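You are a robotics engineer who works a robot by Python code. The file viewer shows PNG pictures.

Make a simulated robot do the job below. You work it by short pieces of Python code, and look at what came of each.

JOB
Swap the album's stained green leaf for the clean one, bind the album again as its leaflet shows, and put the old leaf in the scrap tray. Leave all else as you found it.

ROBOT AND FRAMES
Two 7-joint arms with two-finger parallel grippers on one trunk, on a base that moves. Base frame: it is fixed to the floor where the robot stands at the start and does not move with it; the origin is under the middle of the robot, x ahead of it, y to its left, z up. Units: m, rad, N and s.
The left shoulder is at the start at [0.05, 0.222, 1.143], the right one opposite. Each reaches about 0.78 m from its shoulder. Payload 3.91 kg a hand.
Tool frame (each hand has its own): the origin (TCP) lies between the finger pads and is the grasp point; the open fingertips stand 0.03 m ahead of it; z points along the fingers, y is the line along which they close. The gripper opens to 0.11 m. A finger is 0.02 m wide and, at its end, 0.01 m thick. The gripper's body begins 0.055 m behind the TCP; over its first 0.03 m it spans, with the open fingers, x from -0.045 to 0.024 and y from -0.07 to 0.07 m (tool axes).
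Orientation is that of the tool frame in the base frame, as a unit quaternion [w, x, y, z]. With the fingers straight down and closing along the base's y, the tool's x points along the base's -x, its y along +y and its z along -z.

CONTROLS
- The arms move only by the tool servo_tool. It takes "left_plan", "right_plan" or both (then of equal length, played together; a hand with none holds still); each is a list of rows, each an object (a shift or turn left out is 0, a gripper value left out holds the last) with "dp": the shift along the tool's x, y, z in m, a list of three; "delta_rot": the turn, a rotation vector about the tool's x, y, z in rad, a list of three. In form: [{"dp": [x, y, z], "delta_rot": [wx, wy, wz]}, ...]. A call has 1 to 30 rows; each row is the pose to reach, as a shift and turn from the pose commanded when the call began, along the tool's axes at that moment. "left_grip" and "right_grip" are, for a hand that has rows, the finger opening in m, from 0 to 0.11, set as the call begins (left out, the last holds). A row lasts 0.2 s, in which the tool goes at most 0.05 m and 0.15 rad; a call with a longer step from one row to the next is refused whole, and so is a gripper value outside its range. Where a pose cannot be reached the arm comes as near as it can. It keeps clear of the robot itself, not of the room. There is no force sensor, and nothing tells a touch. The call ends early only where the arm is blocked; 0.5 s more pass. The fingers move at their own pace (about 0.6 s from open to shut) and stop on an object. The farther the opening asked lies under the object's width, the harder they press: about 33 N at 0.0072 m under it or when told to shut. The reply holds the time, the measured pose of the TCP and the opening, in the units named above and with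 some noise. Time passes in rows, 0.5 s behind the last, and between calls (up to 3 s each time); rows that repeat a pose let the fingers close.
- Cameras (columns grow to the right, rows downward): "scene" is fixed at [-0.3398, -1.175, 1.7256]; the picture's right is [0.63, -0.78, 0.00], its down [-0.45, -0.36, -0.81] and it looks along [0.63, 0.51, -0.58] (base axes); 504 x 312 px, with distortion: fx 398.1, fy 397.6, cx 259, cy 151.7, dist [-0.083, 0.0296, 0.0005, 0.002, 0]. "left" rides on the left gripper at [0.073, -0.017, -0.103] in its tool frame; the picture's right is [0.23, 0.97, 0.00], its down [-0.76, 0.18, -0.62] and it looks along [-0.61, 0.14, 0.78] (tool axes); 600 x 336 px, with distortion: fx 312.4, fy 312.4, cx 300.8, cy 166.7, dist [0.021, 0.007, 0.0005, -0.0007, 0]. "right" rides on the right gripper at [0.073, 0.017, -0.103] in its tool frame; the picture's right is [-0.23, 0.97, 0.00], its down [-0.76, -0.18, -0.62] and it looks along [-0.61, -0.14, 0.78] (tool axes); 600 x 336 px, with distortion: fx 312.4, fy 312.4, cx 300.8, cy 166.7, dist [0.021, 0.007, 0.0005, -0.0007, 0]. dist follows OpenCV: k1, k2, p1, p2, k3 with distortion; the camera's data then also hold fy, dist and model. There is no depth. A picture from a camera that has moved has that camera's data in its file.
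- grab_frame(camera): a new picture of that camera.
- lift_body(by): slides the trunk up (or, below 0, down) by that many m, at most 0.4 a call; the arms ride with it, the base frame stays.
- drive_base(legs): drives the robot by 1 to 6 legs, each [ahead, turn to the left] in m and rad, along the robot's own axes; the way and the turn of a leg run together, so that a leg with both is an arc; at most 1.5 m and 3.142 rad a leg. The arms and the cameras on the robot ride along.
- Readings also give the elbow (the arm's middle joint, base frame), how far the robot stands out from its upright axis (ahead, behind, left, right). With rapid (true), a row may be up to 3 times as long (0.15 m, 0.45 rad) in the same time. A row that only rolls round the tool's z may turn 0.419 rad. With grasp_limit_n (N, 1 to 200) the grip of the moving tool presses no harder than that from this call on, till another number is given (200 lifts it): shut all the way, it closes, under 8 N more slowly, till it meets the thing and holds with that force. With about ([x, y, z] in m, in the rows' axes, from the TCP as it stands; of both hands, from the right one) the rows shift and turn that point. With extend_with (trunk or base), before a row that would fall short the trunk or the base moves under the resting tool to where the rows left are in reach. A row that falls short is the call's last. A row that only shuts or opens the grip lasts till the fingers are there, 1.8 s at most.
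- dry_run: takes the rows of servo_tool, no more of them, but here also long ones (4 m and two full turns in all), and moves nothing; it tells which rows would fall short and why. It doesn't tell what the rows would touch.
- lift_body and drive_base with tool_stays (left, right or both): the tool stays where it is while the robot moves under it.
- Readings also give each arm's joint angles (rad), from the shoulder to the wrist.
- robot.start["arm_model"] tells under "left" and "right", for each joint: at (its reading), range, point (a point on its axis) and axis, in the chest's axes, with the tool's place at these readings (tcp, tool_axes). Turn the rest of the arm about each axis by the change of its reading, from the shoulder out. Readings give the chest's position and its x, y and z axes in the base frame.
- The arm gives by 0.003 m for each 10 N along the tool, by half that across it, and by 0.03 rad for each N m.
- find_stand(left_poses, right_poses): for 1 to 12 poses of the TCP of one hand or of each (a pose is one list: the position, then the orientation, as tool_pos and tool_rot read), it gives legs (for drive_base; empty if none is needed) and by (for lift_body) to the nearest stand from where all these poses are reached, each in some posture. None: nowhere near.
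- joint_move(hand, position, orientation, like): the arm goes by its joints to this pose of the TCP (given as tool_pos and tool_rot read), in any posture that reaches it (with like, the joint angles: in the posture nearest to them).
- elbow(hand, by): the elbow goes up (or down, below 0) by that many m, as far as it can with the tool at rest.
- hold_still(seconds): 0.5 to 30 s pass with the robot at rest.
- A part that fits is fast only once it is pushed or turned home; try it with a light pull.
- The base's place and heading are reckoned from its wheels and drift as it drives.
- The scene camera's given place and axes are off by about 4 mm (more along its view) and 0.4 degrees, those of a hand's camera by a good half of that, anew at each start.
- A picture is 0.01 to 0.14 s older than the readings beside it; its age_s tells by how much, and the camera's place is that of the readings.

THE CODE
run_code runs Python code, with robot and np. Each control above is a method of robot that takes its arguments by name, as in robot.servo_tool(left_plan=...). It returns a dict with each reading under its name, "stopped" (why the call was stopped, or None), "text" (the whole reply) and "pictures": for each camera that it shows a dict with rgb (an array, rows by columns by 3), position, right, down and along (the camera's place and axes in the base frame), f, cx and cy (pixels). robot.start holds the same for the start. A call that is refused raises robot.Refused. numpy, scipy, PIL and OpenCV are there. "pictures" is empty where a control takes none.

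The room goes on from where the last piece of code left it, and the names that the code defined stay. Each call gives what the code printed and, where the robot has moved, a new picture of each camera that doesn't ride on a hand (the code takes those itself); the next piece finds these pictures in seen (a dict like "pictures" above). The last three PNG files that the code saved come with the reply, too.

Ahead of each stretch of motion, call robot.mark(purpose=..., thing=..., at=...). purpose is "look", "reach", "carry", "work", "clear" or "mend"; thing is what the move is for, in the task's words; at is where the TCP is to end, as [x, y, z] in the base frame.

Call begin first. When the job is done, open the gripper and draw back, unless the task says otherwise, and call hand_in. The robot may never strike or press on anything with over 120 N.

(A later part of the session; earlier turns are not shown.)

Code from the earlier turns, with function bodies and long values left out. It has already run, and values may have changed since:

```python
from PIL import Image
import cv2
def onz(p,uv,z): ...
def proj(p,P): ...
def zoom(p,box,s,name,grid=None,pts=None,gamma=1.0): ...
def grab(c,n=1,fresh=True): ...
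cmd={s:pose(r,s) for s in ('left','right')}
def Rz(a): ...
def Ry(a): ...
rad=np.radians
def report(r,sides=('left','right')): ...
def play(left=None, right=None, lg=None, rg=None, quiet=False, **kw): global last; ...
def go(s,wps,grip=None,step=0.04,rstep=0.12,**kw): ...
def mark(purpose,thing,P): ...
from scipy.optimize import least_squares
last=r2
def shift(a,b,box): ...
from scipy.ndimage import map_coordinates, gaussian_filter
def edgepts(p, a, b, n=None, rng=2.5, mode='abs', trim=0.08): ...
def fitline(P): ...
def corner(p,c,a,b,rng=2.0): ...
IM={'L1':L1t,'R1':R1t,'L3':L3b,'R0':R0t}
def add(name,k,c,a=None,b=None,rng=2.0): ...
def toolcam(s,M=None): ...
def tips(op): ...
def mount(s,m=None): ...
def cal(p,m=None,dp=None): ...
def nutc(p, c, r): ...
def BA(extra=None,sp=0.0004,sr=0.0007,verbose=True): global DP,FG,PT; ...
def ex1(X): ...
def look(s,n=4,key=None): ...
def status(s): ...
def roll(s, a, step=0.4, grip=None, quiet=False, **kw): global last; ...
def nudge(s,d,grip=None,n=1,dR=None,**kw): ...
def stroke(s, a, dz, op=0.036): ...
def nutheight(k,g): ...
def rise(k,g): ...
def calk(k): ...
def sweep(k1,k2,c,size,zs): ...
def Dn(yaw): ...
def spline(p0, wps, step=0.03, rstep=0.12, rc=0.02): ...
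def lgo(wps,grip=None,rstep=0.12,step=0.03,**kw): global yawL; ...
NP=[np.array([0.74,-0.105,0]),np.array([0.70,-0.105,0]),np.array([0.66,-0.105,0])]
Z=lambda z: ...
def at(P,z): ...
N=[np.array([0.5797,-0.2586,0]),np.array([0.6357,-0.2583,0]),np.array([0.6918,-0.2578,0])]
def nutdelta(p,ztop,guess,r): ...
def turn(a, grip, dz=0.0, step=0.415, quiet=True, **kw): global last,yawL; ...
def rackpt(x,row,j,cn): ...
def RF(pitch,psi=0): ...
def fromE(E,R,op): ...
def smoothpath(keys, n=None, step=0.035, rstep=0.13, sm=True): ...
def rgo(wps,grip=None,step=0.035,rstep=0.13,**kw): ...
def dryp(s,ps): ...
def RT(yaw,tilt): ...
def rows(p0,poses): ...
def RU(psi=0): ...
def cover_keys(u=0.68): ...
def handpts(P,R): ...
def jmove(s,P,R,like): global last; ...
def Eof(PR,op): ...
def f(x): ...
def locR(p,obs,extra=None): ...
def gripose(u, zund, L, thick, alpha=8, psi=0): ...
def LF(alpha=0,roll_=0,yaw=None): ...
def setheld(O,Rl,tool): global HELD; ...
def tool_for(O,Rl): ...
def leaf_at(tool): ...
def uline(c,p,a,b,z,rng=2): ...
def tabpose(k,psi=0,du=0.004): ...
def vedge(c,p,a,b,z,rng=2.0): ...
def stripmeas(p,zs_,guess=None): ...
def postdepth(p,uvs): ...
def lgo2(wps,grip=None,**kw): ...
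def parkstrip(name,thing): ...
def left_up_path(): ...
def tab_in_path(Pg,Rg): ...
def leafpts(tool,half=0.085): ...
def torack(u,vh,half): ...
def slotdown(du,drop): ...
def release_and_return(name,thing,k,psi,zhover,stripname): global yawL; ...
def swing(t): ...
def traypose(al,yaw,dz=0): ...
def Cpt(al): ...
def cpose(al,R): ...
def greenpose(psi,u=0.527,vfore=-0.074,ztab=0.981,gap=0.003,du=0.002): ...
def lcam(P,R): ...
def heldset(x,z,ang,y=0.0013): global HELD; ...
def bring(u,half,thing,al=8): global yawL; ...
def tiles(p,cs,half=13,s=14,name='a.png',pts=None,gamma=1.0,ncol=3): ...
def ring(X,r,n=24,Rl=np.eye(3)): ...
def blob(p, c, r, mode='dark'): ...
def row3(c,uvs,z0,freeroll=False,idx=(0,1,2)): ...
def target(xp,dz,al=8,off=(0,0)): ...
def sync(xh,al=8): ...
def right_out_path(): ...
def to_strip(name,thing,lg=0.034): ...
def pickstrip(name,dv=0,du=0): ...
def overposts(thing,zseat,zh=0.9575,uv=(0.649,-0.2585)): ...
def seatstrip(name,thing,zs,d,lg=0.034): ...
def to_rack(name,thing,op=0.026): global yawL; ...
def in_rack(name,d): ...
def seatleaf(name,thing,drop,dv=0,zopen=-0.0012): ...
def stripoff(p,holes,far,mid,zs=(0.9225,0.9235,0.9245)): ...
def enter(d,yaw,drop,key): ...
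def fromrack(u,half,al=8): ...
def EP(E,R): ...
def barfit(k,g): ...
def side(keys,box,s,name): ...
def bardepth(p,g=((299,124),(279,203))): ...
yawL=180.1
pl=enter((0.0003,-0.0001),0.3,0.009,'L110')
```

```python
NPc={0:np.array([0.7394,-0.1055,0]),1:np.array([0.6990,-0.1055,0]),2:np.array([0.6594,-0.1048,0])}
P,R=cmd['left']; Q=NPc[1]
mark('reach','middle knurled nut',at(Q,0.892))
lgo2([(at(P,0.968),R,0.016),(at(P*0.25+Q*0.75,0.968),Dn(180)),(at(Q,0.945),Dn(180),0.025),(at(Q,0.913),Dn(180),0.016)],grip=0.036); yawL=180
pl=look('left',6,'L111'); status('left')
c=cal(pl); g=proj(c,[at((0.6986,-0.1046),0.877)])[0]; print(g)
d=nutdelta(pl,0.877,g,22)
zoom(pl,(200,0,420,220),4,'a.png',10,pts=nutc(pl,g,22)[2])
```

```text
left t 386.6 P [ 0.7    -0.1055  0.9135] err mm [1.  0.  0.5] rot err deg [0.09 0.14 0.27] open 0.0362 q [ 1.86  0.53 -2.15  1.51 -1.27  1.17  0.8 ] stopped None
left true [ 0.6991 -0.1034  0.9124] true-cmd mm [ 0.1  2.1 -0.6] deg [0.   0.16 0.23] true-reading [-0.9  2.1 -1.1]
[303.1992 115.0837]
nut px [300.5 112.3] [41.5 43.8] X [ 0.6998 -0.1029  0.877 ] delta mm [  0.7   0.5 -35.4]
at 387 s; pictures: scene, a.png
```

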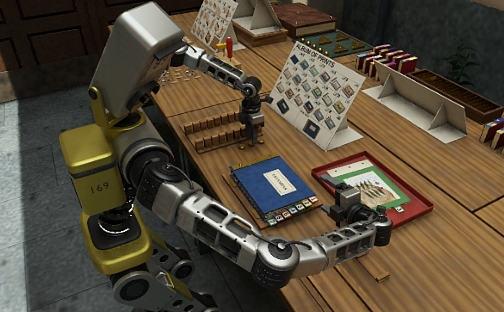

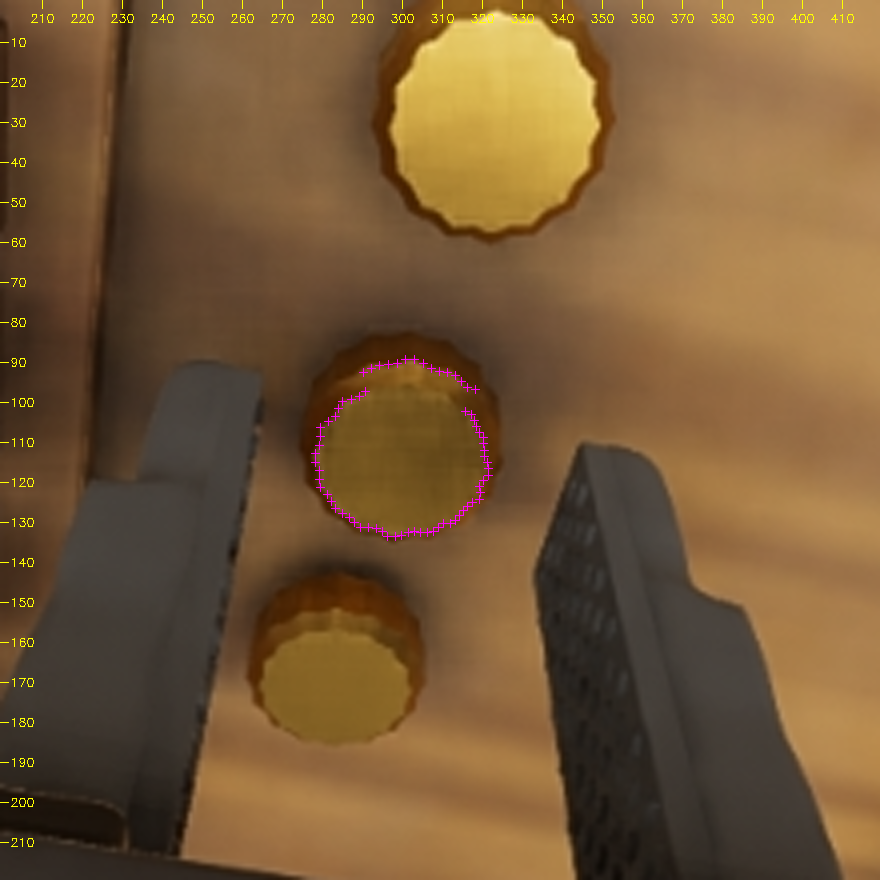

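```python
def picknut(d,key):
    P,R=cmd['left']; P=P+np.array([d[0],d[1],0])
    go('left',[(at(P,0.897),R,0.009),(at(P,0.8918),R,0.005)],quiet=True)
    r=play(left=[cmd['left']],lg=0.0)
    p=look('left',6,key); status('left'); assert 0.022<r['left_opening']<0.026
def nut_to(Q,yaw,thing,key):
    P=cmd['left'][0]; mark('carry',thing,at(Q,0.949))
    lgo([(at(P,0.925),182,0.02),(at(P*0.8+Q*0.2,0.968),180+(yaw-180)*0.25),(at(Q,0.974),yaw),(at(Q,0.9585),yaw,0.006)],rstep=0.14)
    p=look('left',6,key); status('left'); return p
picknut((-0.0002,0.0005),'L112')
pl=nut_to(np.array([0.636,-0.2585,0]),271,'middle knurled nut','L113')
zoom(pl,(140,40,460,200),4,'a.png',10); zoom(IM['L112'],(250,80,350,170),8,'b.png',10)
```

```text
left t 388.2 P [ 0.6988 -0.1071  0.8928] err mm [-0.  -2.1  1. ] rot err deg [0.11 0.02 0.27] open 0.025 q [ 1.82  0.52 -2.16  1.5  -1.3   1.13  0.8 ] stopped None
left true [ 0.6996 -0.1047  0.8917] true-cmd mm [ 0.8  0.3 -0.1] deg [-0.07  0.07  0.07] true-reading [ 0.8  2.4 -1.1]
left t 391.9 P [ 0.6351 -0.2602  0.9596] err mm [-0.9 -1.7  1.1] rot err deg [ 0.12  0.19 -0.17] open 0.025 q [ 2.09  0.14 -2.22  1.64 -1.01  1.05  2.71] stopped None
elbow [ 0.5072 -0.0371  1.2849]
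left true [ 0.6352 -0.2579  0.96  ] true-cmd mm [-0.8  0.6  1.5] deg [ 0.13  0.11 -0.02] true-reading [0.1 2.3 0.4]
at 392 s; pictures: scene, a.png, b.png
```

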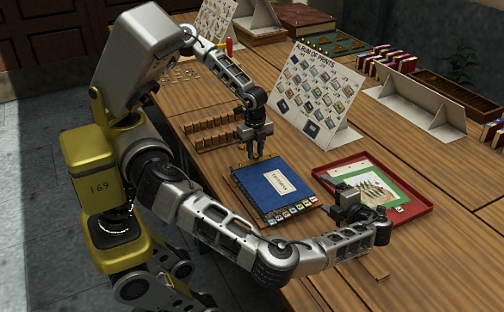

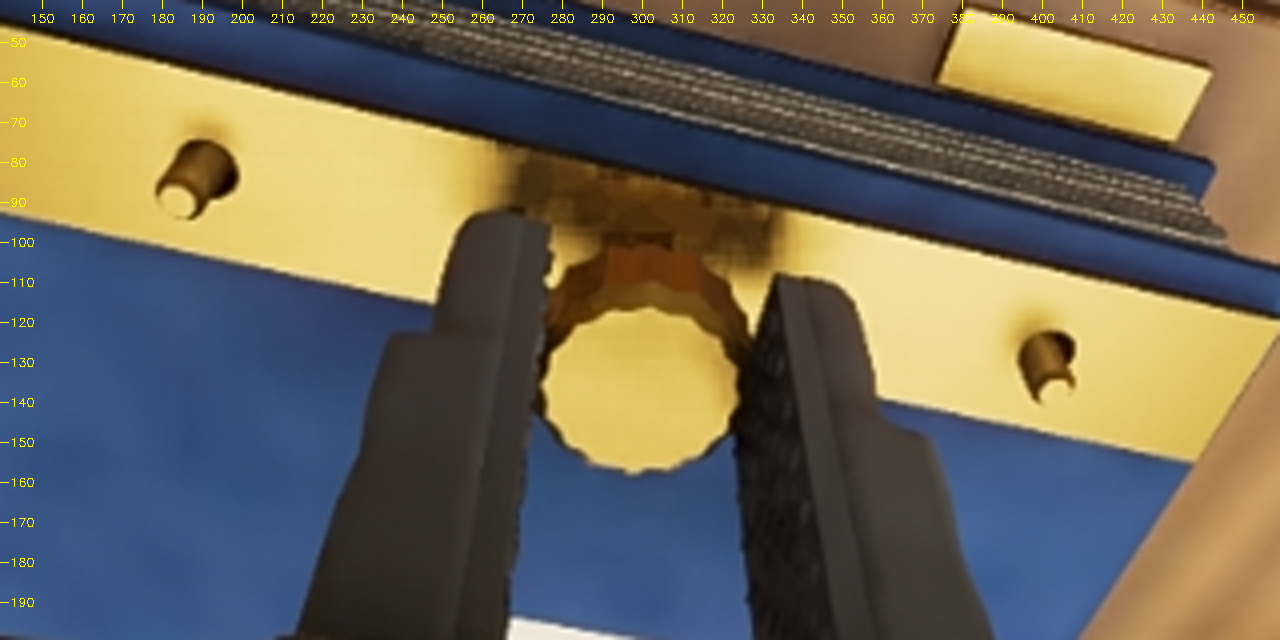

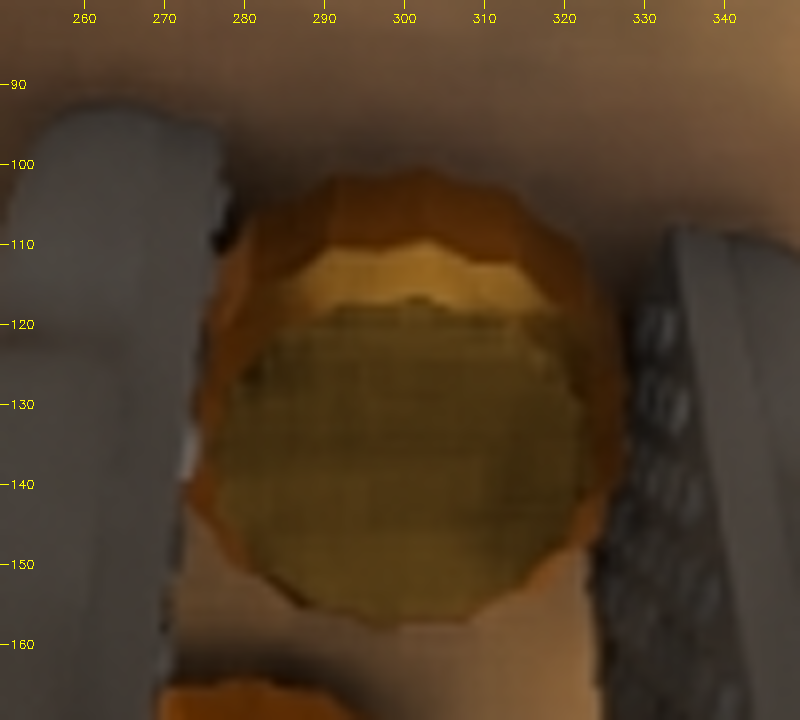

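```python
def nutfit(p,g,r,Rn=None,z=None):
    # centre of a nut's top face in 3D from its outline; with z given it returns the radius, with Rn given the height
    c=cal(p); uv,ax,pts=nutc(p,g,r); uv,ax,pts=nutc(p,uv,r)
    def circ(z_):
        X=np.array([onz(c,q,z_) for q in pts])[:,:2]
        o=least_squares(lambda x:(np.linalg.norm(X-x[:2],axis=1)-x[2])*1000,[*X.mean(0),0.011],loss='soft_l1',f_scale=0.2,x_scale=1e-3); return o.x
    if z is None:
        z=0.93; x=circ(z); zc=c['position'][2]; z=zc-(zc-z)*Rn/x[2]
    x=circ(z); return np.array([x[0],x[1],z]),x[2],pts
def posts2(p,uva,uvb,D):
    c=cal(p); a,b=onz(c,uva,0.9235),onz(c,uvb,0.9235); o=c['position']; k=D/np.linalg.norm(a-b); return o+(a-o)*k,o+(b-o)*k
tiles(IM['L113'],[(186,87),(403,135),(300,137)],half=14,s=14,name='a.png')
# radius of the top face from the two tight neighbours in an early picture
p=IM['L17']; A,ra,pa_=nutfit(p,(417,130),24,z=0.9291); B,rb,pb_=nutfit(p,(533,145),27,z=0.9291); k=0.056/np.linalg.norm(A-B); print('L17 radii',ra*k,rb*k,'spacing',0.056/k)
RN=(ra+rb)/2*k
p=IM['L113']; a,b=posts2(p,(184.0,89.7),(403.0,137.7),0.112); M=(a+b)/2
T_,_,pn=nutfit(p,(299.5,137),22.5,Rn=RN); c=cal(p)
print('mid post',M,'nut top',T_,'nut top rel tcp',(T_-c['tcp'])*1000,'post - nut mm',(M-T_)*1000)
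for dz in (-0.0137,-0.0147,-0.0157):
    T2,r2,_=nutfit(p,(299.5,137),22.5,z=c['tcp'][2]+dz); print(dz,'r',round(r2*1000,2),'post - nut mm',((M-T2)*1000).round(2))
zoom(p,(250,90,350,170),8,'b.png',10,pts=pn); zoom(IM['L17'],(370,80,590,180),5,'c.png',10,pts=np.vstack([pa_,pb_]))
```

```text
L17 radii 0.011908531704918868 0.015020761757429361 spacing 0.05659869596939114
mid post [ 0.6346 -0.2587  0.9245] nut top [ 0.6393 -0.2773  0.9159] nut top rel tcp [  4.0765 -19.4241 -44.083 ] post - nut mm [-4.6941 18.6107  8.5813]
-0.0137 r 10.68 post - nut mm [ -0.    -0.73 -21.8 ]
-0.0147 r 10.77 post - nut mm [ -0.16  -0.09 -20.8 ]
-0.0157 r 10.86 post - nut mm [ -0.31   0.54 -19.8 ]
at 392 s; pictures: a.png, b.png, c.png
```

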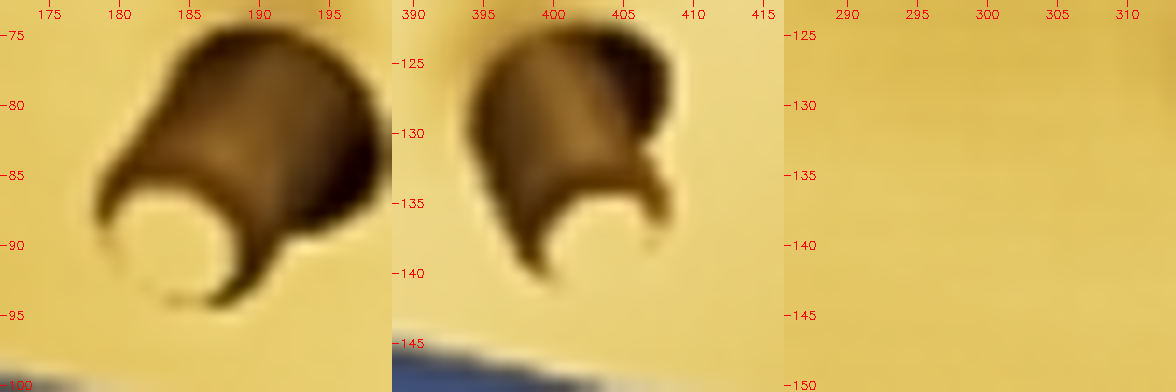

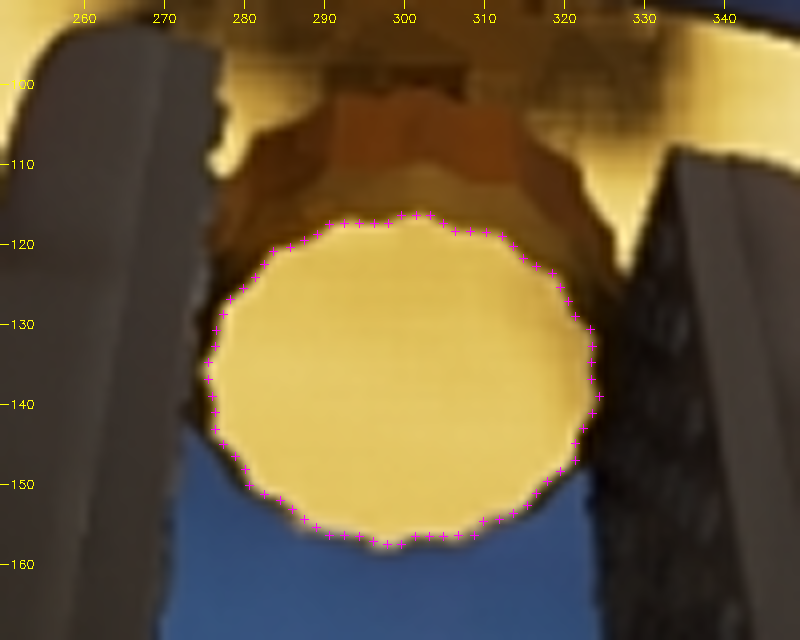

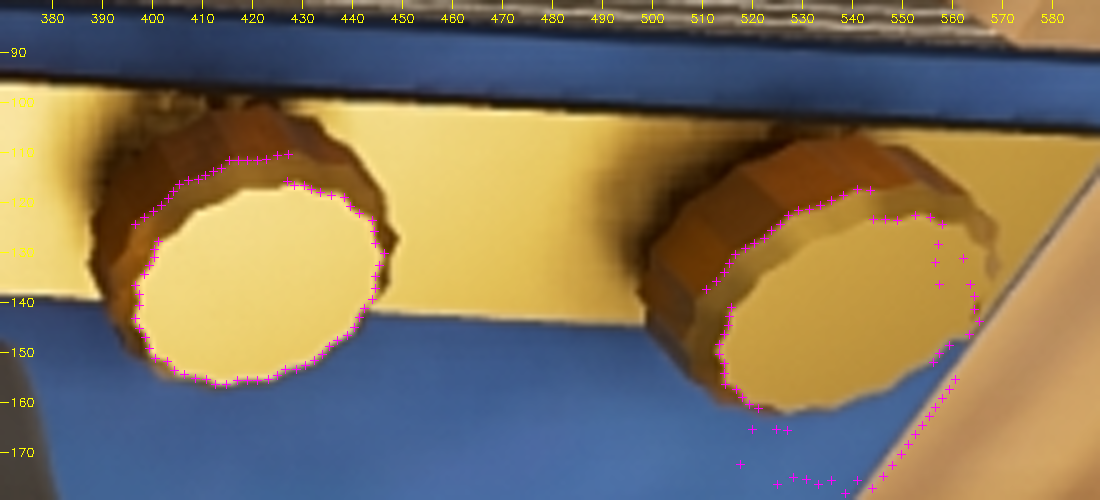

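```python
P,R=cmd['left']; P=P+[-0.0001,-0.0001,0]
go('left',[(at(P,0.9475),R)],step=0.003)
pl=look('left',6,'L114'); status('left')
print('nut shift in fingers px',shift(IM['L113'],pl,(277,112,324,160)))
zoom(pl,(140,40,460,200),4,'a.png',10)
```

```text
left t 393.0 P [ 0.6347 -0.2586  0.9516] err mm [-1.2  0.   4.1] rot err deg [ 0.32  0.07 -0.17] open 0.025 q [ 2.08  0.14 -2.23  1.64 -1.03  1.04  2.72] stopped None
left true [ 0.6357 -0.2565  0.9512] true-cmd mm [-0.2  2.1  3.7] deg [ 0.33  0.01 -0.  ] true-reading [ 1.   2.  -0.4]
nut shift in fingers px (array([ 0.1149, -0.3259], dtype=float32), 0.9845193946317762)
at 393 s; pictures: scene, a.png
```

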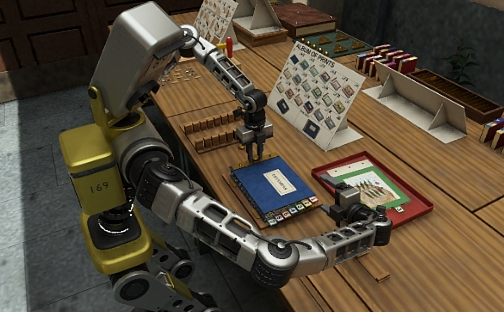

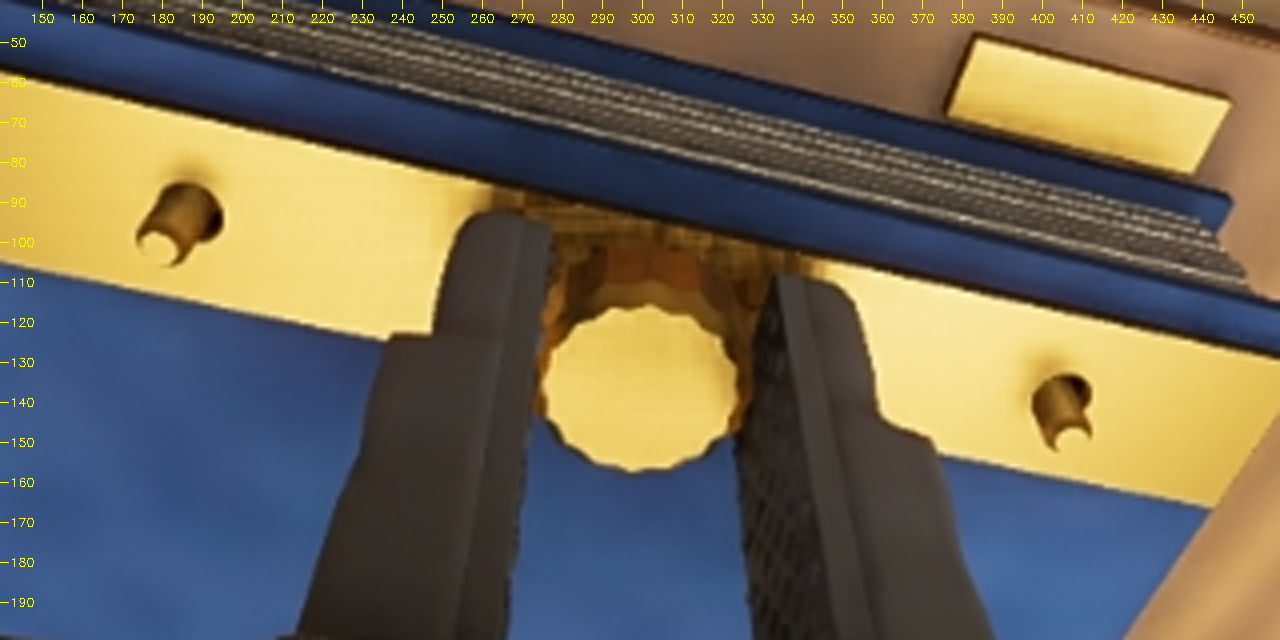

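```python
p=IM['L114']; c=cal(p)
tiles(p,[(181,99),(407,147)],half=12,s=14,name='a.png',ncol=2)
a,b=posts2(p,(179.2,101.6),(407.6,149.6),0.112); M=(a+b)/2
T2,r2,_=nutfit(p,(299.5,137),22.5,z=c['tcp'][2]-0.0147); print('now: radius',r2*1000,'post - nut top mm',((M-T2)*1000).round(2))
RN=r2
side(['L24','L114'],(150,60,440,180),2,'b.png')
tiles(IM['L24'],[(182,97)],half=12,s=14,name='c.png',ncol=1)
q=IM['L24']; cq=cal(q); Tq,rq,_=nutfit(q,(300.5,135),22.5,Rn=RN); print('L24 nut top',Tq,'rel tcp',(Tq-cq['tcp'])*1000)
print('now nut top',T2)
```

```text
now: radius 10.746264912004845 post - nut top mm [  0.47  -1.47 -11.64]
L24 nut top [ 0.6329 -0.2568  0.9369] rel tcp [ -0.5346   0.3794 -14.5029]
now nut top [ 0.6352 -0.2571  0.9365]
at 393 s; pictures: a.png, b.png, c.png
```

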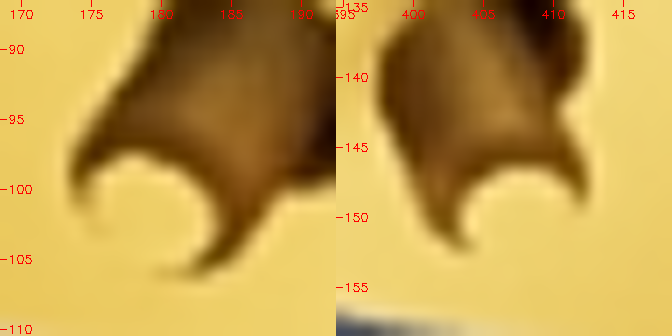

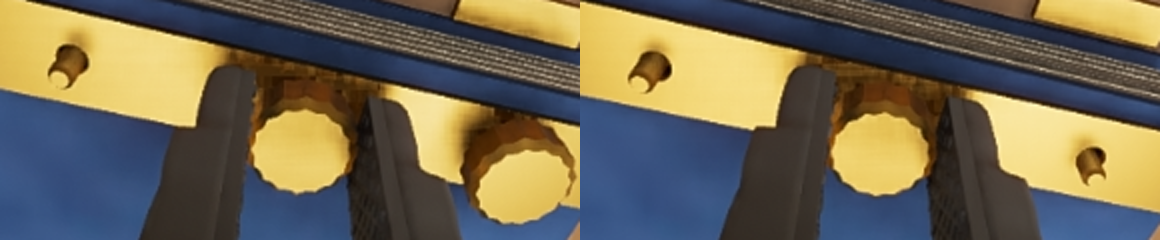

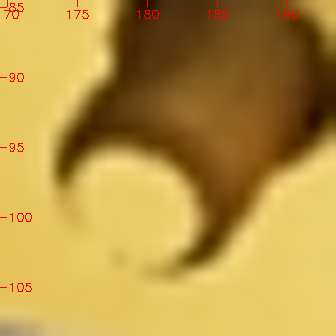

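```python
def spin(a,step=0.415,**kw):
    # roll with the grip as it is (CCW from above > 0)
    global last,yawL
    n=int(np.ceil(abs(a)/step))
    r=robot.servo_tool(left_plan=[{'dp':[0,0,0],'delta_rot':[0,0,float(-a*i/n)]} for i in range(1,n+1)],**kw); last=r
    P,R=cmd['left']; cmd['left']=(P,R@Rz(-a)); yawL+=np.degrees(a)
    if r['stopped']:
        print('STOPPED',r['text']); report(r,['left']); raise RuntimeError('stopped')
    report(r,['left']); return r
mark('work','middle knurled nut',cmd['left'][0])
spin(-5.6)
pa=look('left',6,'L115'); status('left')
turn(5.6,0.036,quiet=False)
pl=look('left',6,'L116'); status('left')
zoom(pa,(140,0,460,200),3,'a.png',20); zoom(pl,(140,40,460,200),4,'b.png',10)
```

```text
left t 396.3 P [ 0.6347 -0.2583  0.9502] err mm [-1.2  0.3  2.7] rot err deg [0.03 0.11 0.26] open 0.025 q [ 1.72  0.3  -1.78  1.65 -1.44  1.4  -2.74] stopped None
left true [ 0.6339 -0.258   0.9496] true-cmd mm [-2.   0.6  2.1] deg [0.03 0.08 0.07] true-reading [-0.8  0.4 -0.6]
left t 400.0 P [ 0.6363 -0.2607  0.9478] err mm [ 0.4 -2.1  0.3] rot err deg [-0.06 -0.1  -0.02] open 0.036 q [ 2.05  0.15 -2.21  1.64 -1.05  1.04  2.73] stopped None
left true [ 0.6351 -0.258   0.9479] true-cmd mm [-0.8  0.6  0.4] deg [-0.12  0.14  0.18] true-reading [-1.1  2.7  0.1]
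at 400 s; pictures: scene, a.png, b.png
```

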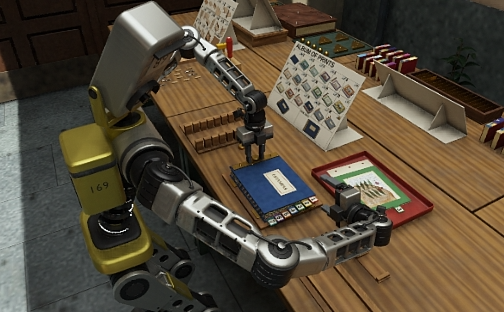

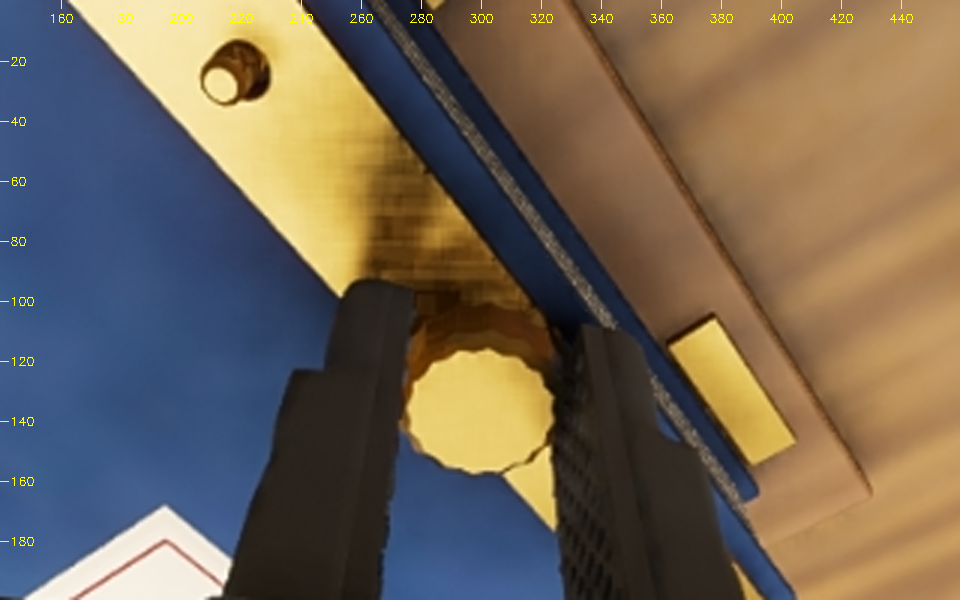

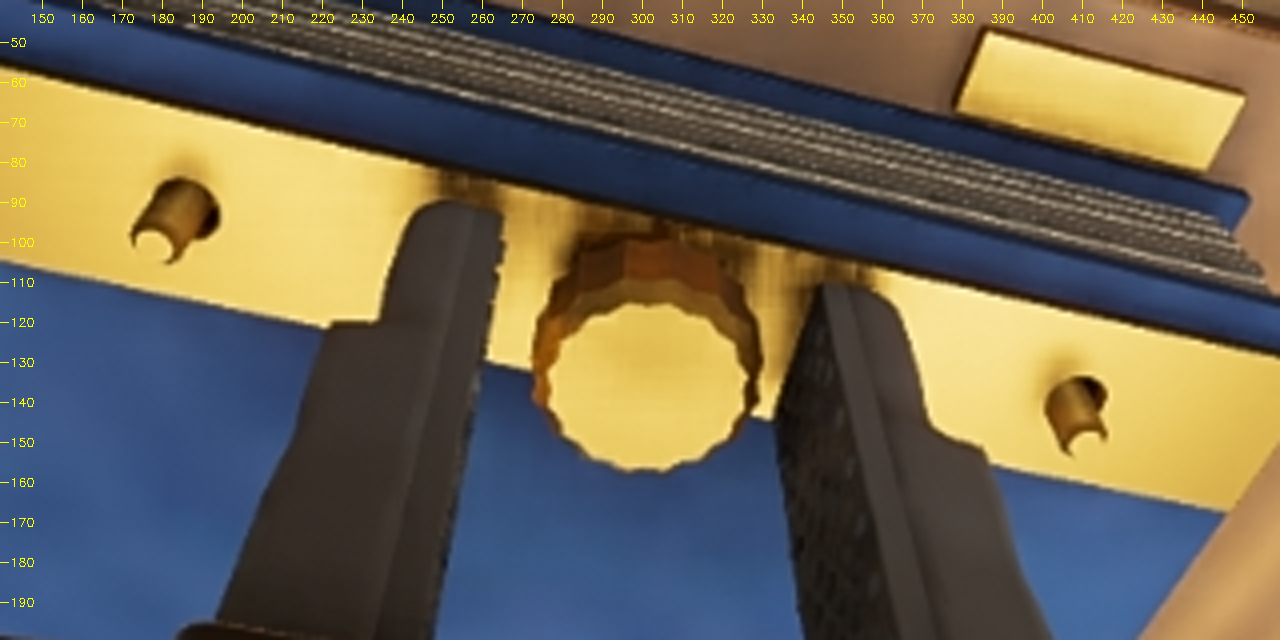

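```python
def track(ref,p,uv,half=11,search=9):
    x,y=int(round(uv[0])),int(round(uv[1]))
    A=cv2.cvtColor(ref['rgb'],cv2.COLOR_RGB2GRAY)[y-half:y+half,x-half:x+half]
    B=cv2.cvtColor(p['rgb'],cv2.COLOR_RGB2GRAY)[y-half-search:y+half+search,x-half-search:x+half+search]
    s=8; up=lambda a:cv2.resize(a,None,fx=s,fy=s,interpolation=cv2.INTER_CUBIC)
    m=cv2.matchTemplate(up(B),up(A),cv2.TM_CCOEFF_NORMED); _,v,_,l=cv2.minMaxLoc(m)
    return np.array(uv)+np.array(l)/s-search,v
def axis_height(p,Mx,g,r=22.5):
    # height of the nut's top face over the point Mx, taking the nut to be on the vertical through Mx
    zs=np.array([0.003,0.013]); C=[nutfit(p,g,r,z=Mx[2]+z)[0] for z in zs]
    d=C[1][:2]-C[0][:2]; t=(Mx[:2]-C[0][:2])@d/(d@d); h=zs[0]+t*(zs[1]-zs[0]); X,rr,_=nutfit(p,g,r,z=Mx[2]+h)
    return h,rr,np.linalg.norm(X[:2]-Mx[:2])
def midheight(p,g=(301,136)):
    ua,va=track(IM['L114'],p,(179.2,101.6),half=8); ub,vb=track(IM['L114'],p,(407.6,149.6),half=8)
    a,b=posts2(p,ua,ub,0.112); Mx=(a+b)/2; h,rr,e=axis_height(p,Mx,g); c=cal(p)
    print('nut top over post tops mm',round(h*1000,2),'radius',round(rr*1000,2),'side miss',round(e*1000,2),'match',round(va,2),round(vb,2),'post - tcp mm',((Mx-c['tcp'])*1000).round(1)); return h,Mx-c['tcp']
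midheight(IM['L114'],(299.5,137)); midheight(IM['L116'])
# the tight far nut at the start, measured the same way from the one bare post in L24
q=IM['L24']; cq=cal(q); zoom(q,(370,105,450,185),9,'a.png',10)
```

```text
nut top over post tops mm 9.27 radius 10.96 side miss 0.11 match 1.0 1.0 post - tcp mm [ -0.   -2.  -26.3]
nut top over post tops mm 8.42 radius 10.97 side miss 0.03 match 0.99 0.98 post - tcp mm [  0.2  -0.4 -23.4]
at 400 s; pictures: a.png
```

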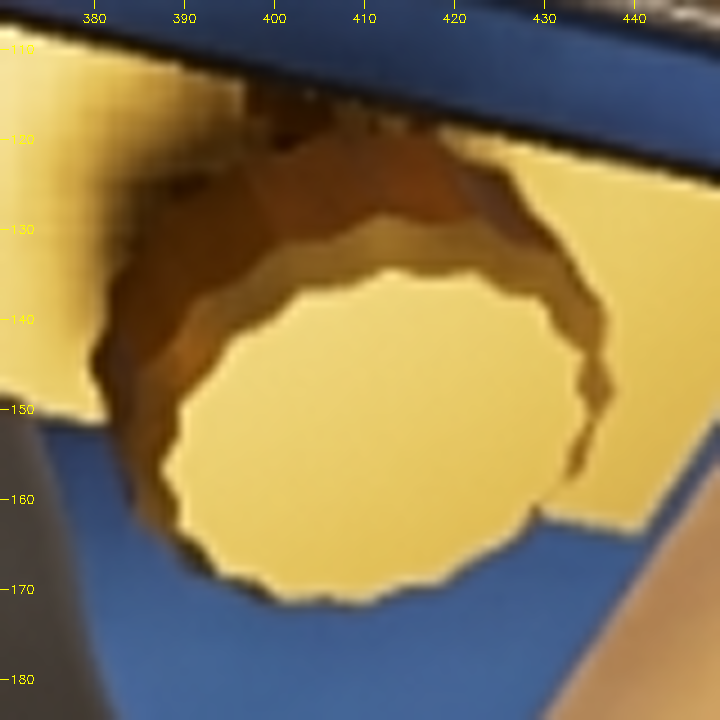

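```python
for i in range(2):
    turn(-5.6,0.0,quiet=False)
    turn(5.6,0.036)
    pl=look('left',6,'L117_%d'%i); midheight(pl)
zoom(pl,(140,40,460,200),4,'b.png',10)
```

```text
left t 403.7 P [ 0.6342 -0.2599  0.9468] err mm [-1.7 -1.3 -0.7] rot err deg [0.03 0.11 0.1 ] open 0.0246 q [ 1.71  0.3  -1.77  1.64 -1.44  1.4  -2.74] stopped None
nut top over post tops mm 7.63 radius 10.98 side miss 0.0 match 0.98 0.98 post - tcp mm [  0.1   0.5 -23.3]
left t 411.3 P [ 0.635  -0.2592  0.9473] err mm [-0.9 -0.6 -0.2] rot err deg [-0.08  0.14 -0.22] open 0.0249 q [ 1.71  0.3  -1.78  1.64 -1.44  1.39 -2.75] stopped None
nut top over post tops mm 6.73 radius 10.99 side miss 0.08 match 0.99 0.96 post - tcp mm [  0.4  -0.4 -24.5]
at 415 s; pictures: scene, b.png
```

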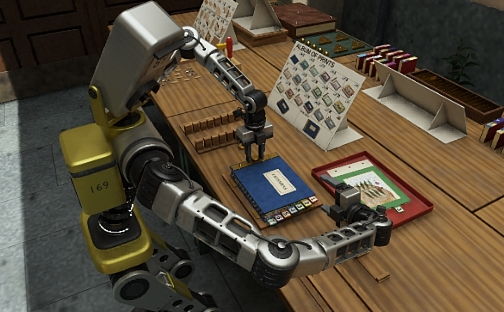

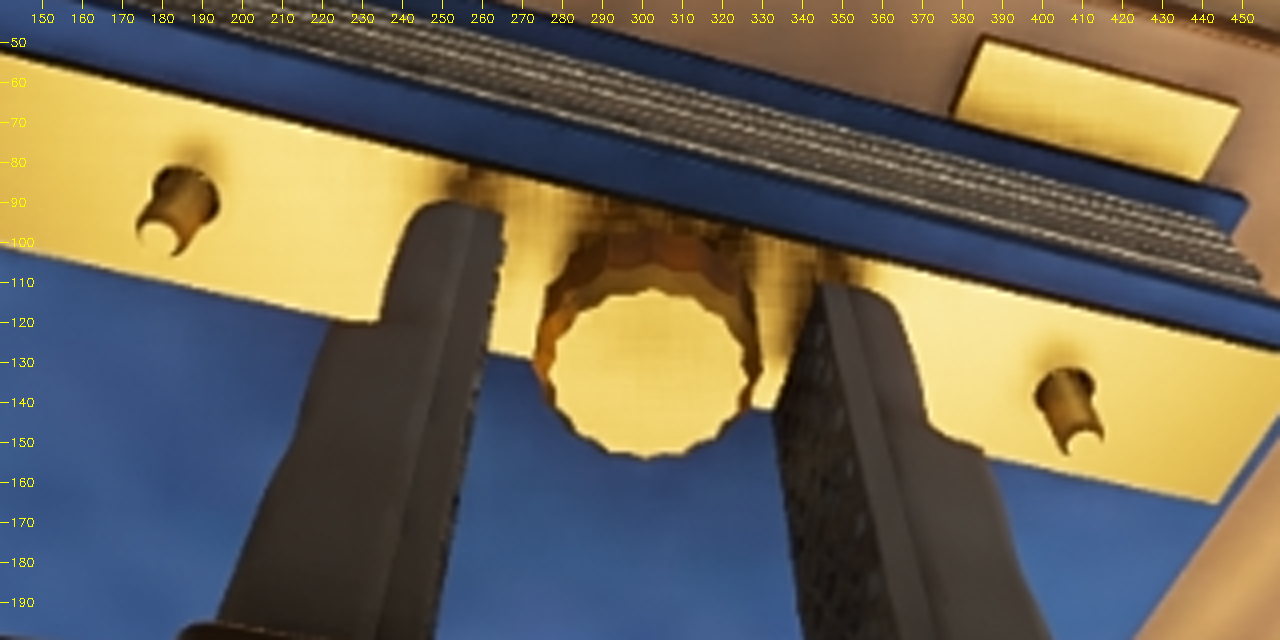

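```python
turn(-5.6,0.0,quiet=False)
turn(5.6,0.036)
pl=look('left',6,'L118'); midheight(pl,(301,132))
zoom(pl,(140,40,460,200),4,'b.png',10)
# how high a tight nut stood at the start: far nut in L24, using the near post and the loose middle nut as references
q=IM['L24']; cq=cal(q)
ua,va=track(IM['L114'],q,(179.2,101.6),half=8)
im=q['rgb'].astype(float).sum(2); pts=[]
for a in np.linspace(0,2*np.pi,72,endpoint=False):
    e=np.array([23.6*np.cos(a),17.3*np.sin(a)]); th=rad(-20); d=np.array([e[0]*np.cos(th)-e[1]*np.sin(th),e[0]*np.sin(th)+e[1]*np.cos(th)]); L=np.linalg.norm(d); d/=L
    ss=np.arange(L-3,L+3,0.1); xy=np.array([411.2,153.0])+ss[:,None]*d; f=map_coordinates(im,[xy[:,1],xy[:,0]],order=1); g_=f[:-10]-f[10:]; i=np.argmax(g_)
    if g_[i]>40: pts.append(np.array([411.2,153.0])+ss[i+5]*d)
pts=np.array(pts)
def circ(c,pts,z):
    X=np.array([onz(c,u_,z) for u_ in pts])[:,:2]
    return least_squares(lambda x:(np.linalg.norm(X-x[:2],axis=1)-x[2])*1000,[*X.mean(0),0.011],loss='soft_l1',f_scale=0.2,x_scale=1e-3).x
pm=nutfit(q,(300.5,135),22.5,z=0.934)[2]
def f(x):
    A=onz(cq,ua,x[0])[:2]; Mm=circ(cq,pm,x[0]+0.00927)[:2]; F=circ(cq,pts,x[0]+x[1])[:2]
    return np.r_[np.linalg.norm(Mm-A)-0.056,F-(2*Mm-A)]*1000
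o=least_squares(f,[0.924,0.005],x_scale=1e-3,diff_step=1e-4); print('tight nut top over post tops mm',o.x[1]*1000,'res',o.fun.round(2))
zoom(q,(370,105,450,185),9,'a.png',10,pts=pts)
```

```text
left t 418.8 P [ 0.6355 -0.2595  0.9491] err mm [-0.4 -0.9  1.6] rot err deg [ 0.14  0.08 -0.31] open 0.0251 q [ 1.7   0.3  -1.76  1.64 -1.46  1.42 -2.74] stopped None
nut top over post tops mm 5.82 radius 10.98 side miss 0.05 match 0.98 0.97 post - tcp mm [ -0.2   0.7 -23.9]
tight nut top over post tops mm 4.591569038217176 res [-0.08  0.46  0.47]
at 423 s; pictures: scene, b.png, a.png
```

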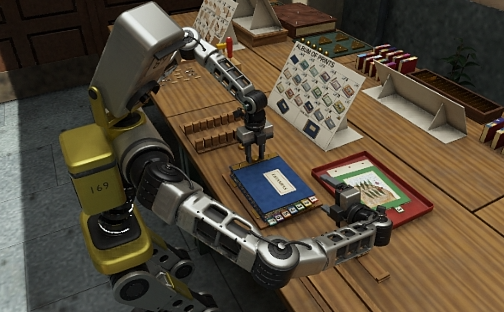

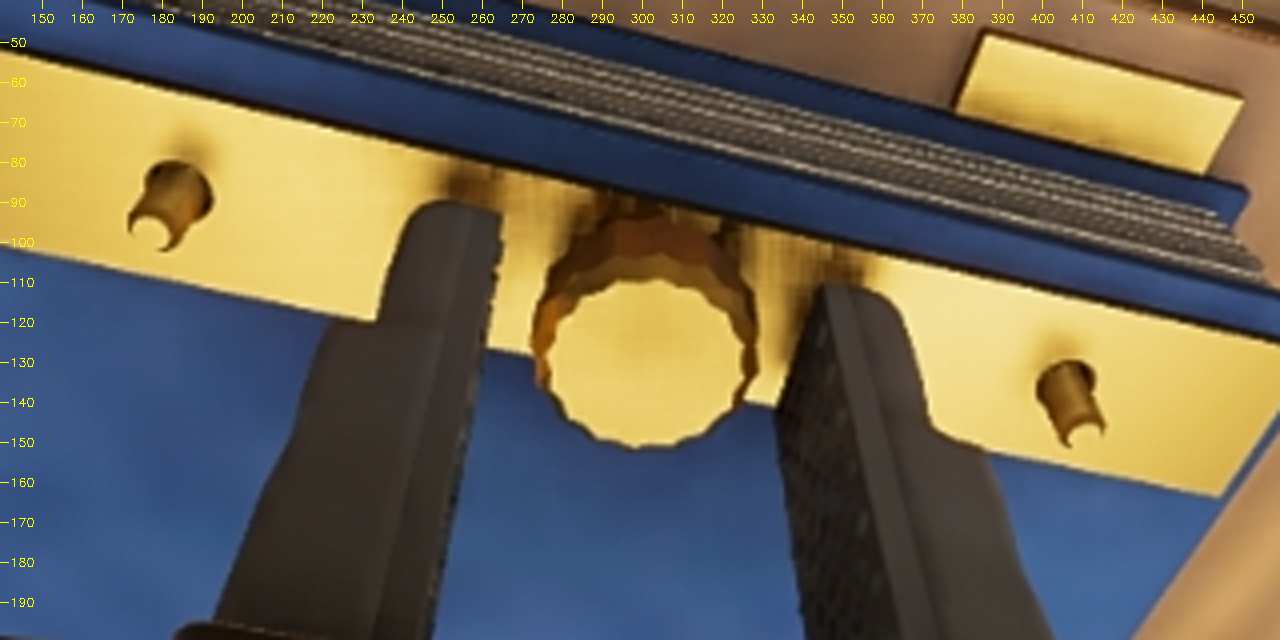

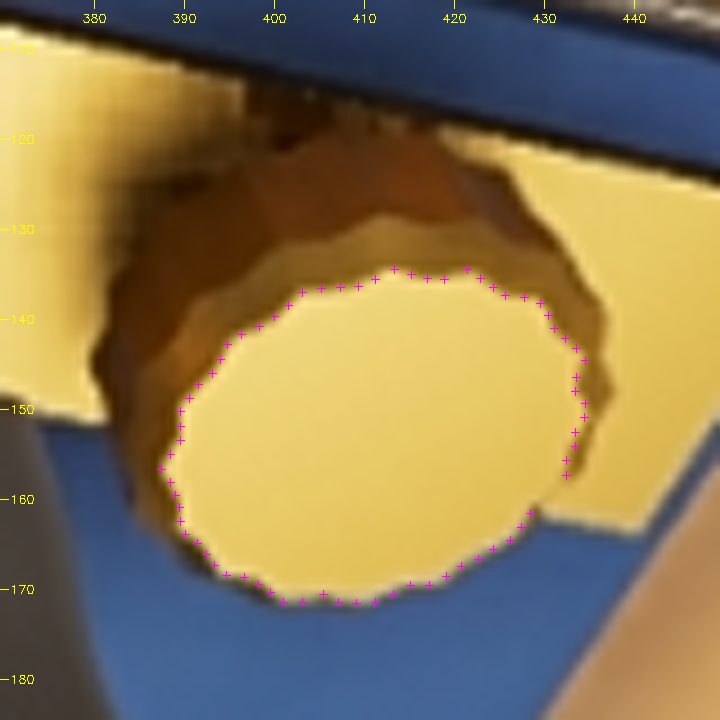

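```python
r=turn(-5.6,0.0215,quiet=False)
pa=look('left',6,'L119'); status('left'); sa=grab('scene',4)
zoom(pa,(0,0,600,336),2,'a.png',40); side(['L115','L119'],(140,0,460,200),2,'b.png')
print('album shift in scene px',shift(IM['S_drop'],sa,(262,168,322,215)))
```

```text
left t 426.9 P [ 0.6352 -0.2583  0.9478] err mm [-0.7  0.3  0.3] rot err deg [ 0.08 -0.14  0.26] open 0.0259 q [ 1.71  0.3  -1.76  1.65 -1.45  1.41 -2.73] stopped None
left true [ 0.6355 -0.2588  0.9482] true-cmd mm [-0.4 -0.2  0.7] deg [-0.01 -0.06  0.22] true-reading [ 0.2 -0.4  0.4]
album shift in scene px (array([-0.1683, -0.2701], dtype=float32), 0.9818472477039984)
at 427 s; pictures: scene, a.png, b.png
```

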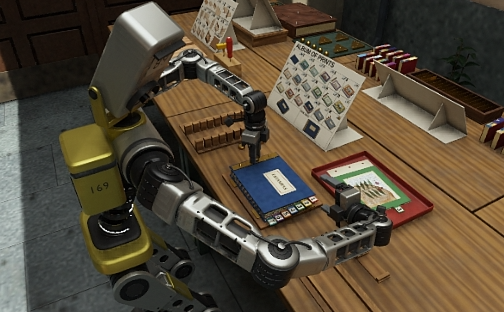

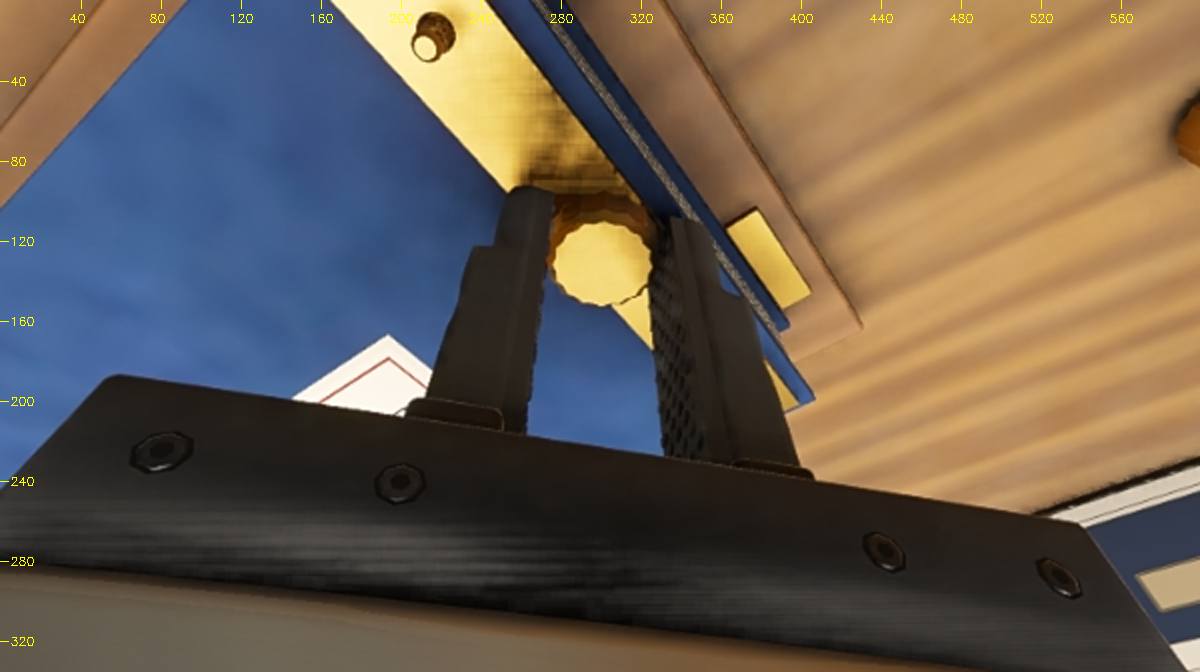

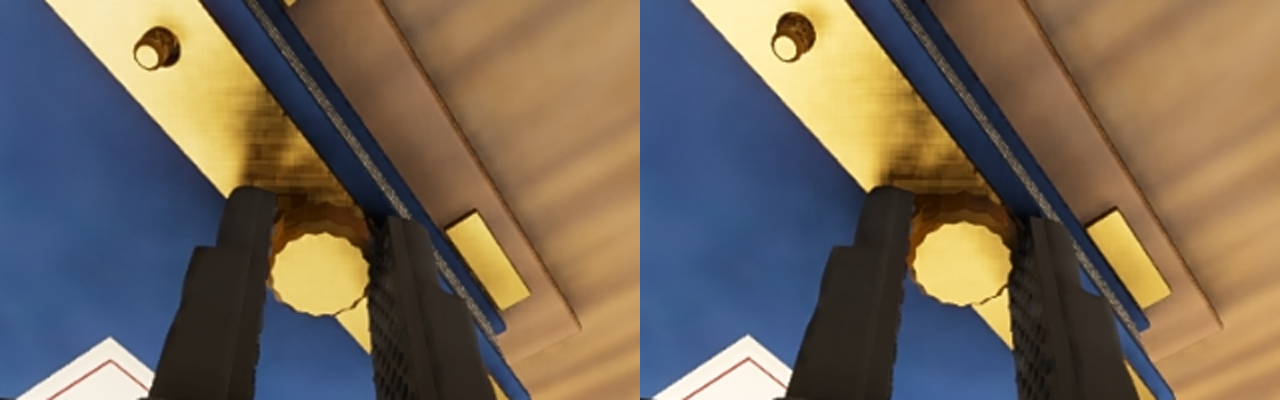

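```python
turn(5.6,0.036)
pl=look('left',8,'L120'); midheight(pl,(301,130))
zoom(pl,(140,40,460,200),4,'b.png',10); side(['L118','L120'],(260,80,340,160),7,'a.png')
```

```text
nut top over post tops mm 5.35 radius 10.98 side miss 0.06 match 0.99 0.96 post - tcp mm [  0.9   0.7 -23.7]
at 431 s; pictures: scene, b.png, a.png
```

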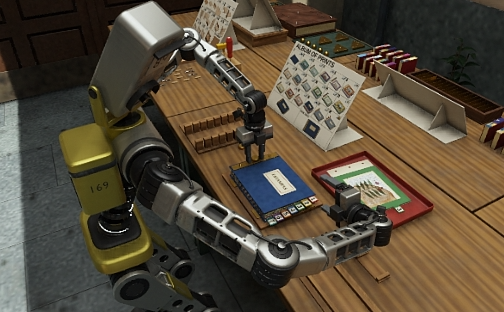

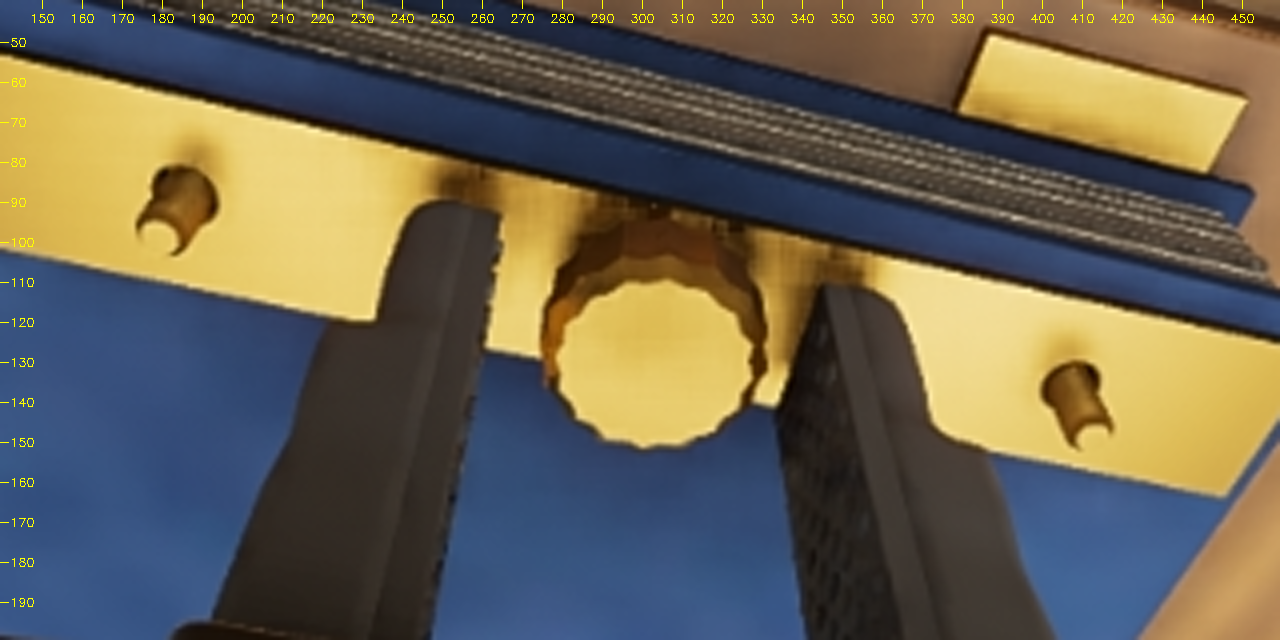

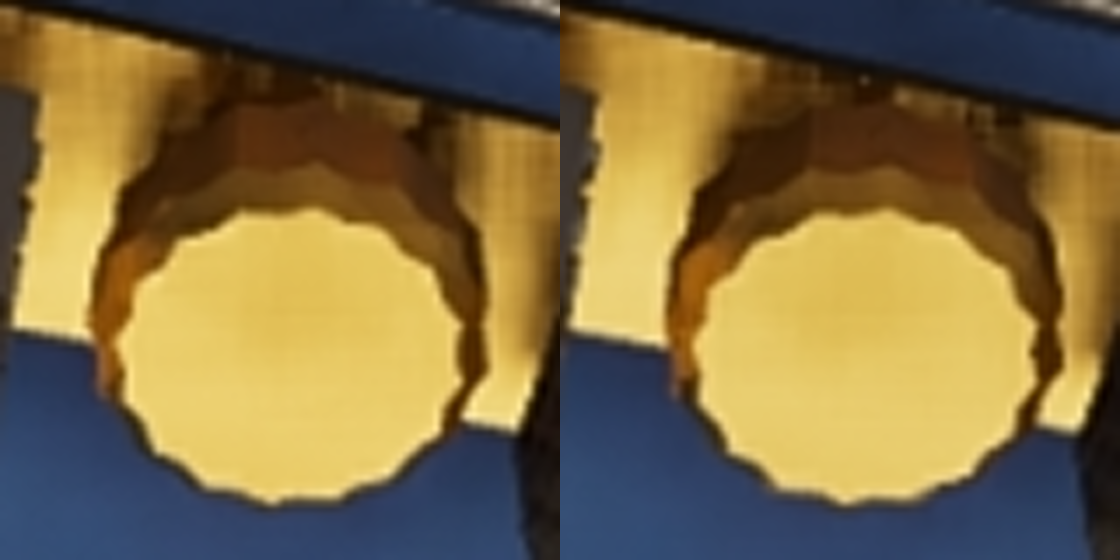

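```python
def phase(p,g,z=None,n=16):
    # angle of the knurl on the nut's top face, in the table frame, in degrees (period 360/n)
    c=cal(p); z=z or c['tcp'][2]-0.0185; X,r,_=nutfit(p,g,22.5,z=z); im=p['rgb'].astype(float).sum(2)
    a=np.linspace(0,2*np.pi,256,endpoint=False); rr=np.arange(r-0.0009,r+0.0009,0.00005); out=[]
    for t in a:
        uv=proj(c,X+np.c_[rr*np.cos(t),rr*np.sin(t),0*rr]); f=map_coordinates(im,[uv[:,1],uv[:,0]],order=1); gr=f[:-6]-f[6:]; out.append(rr[3+np.argmax(gr)])
    F=np.fft.rfft(np.array(out)-r); k=10+np.argmax(np.abs(F[10:26])); return int(k),round(float(np.degrees(-np.angle(F[k]))/k%(360/k)),1)
print('before',phase(IM['L120'],(303,130)))
turn(-0.9,0.0,step=0.23,quiet=False)
pa=look('left',6,'L121'); status('left'); sa=grab('scene',4)
print('after',phase(pa,(301,130)))
print('album shift in scene px',shift(IM['S_drop'],sa,(262,168,322,215)))
zoom(pa,(0,0,600,336),2,'a.png',40)
```

```text
before (16, 7.2)
left t 432.3 P [ 0.635  -0.2588  0.9479] err mm [-0.9 -0.2  0.4] rot err deg [-0.06  0.1   0.7 ] open 0.0254 q [ 1.94  0.22 -2.05  1.64 -1.22  1.17  1.92] stopped None
left true [ 0.6356 -0.2581  0.948 ] true-cmd mm [-0.3  0.5  0.5] deg [-0.1   0.05  0.85] true-reading [0.6 0.7 0.1]
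after (16, 7.1)
album shift in scene px (array([-0.2054, -0.2783], dtype=float32), 0.9821035026932654)
at 432 s; pictures: scene, a.png
```

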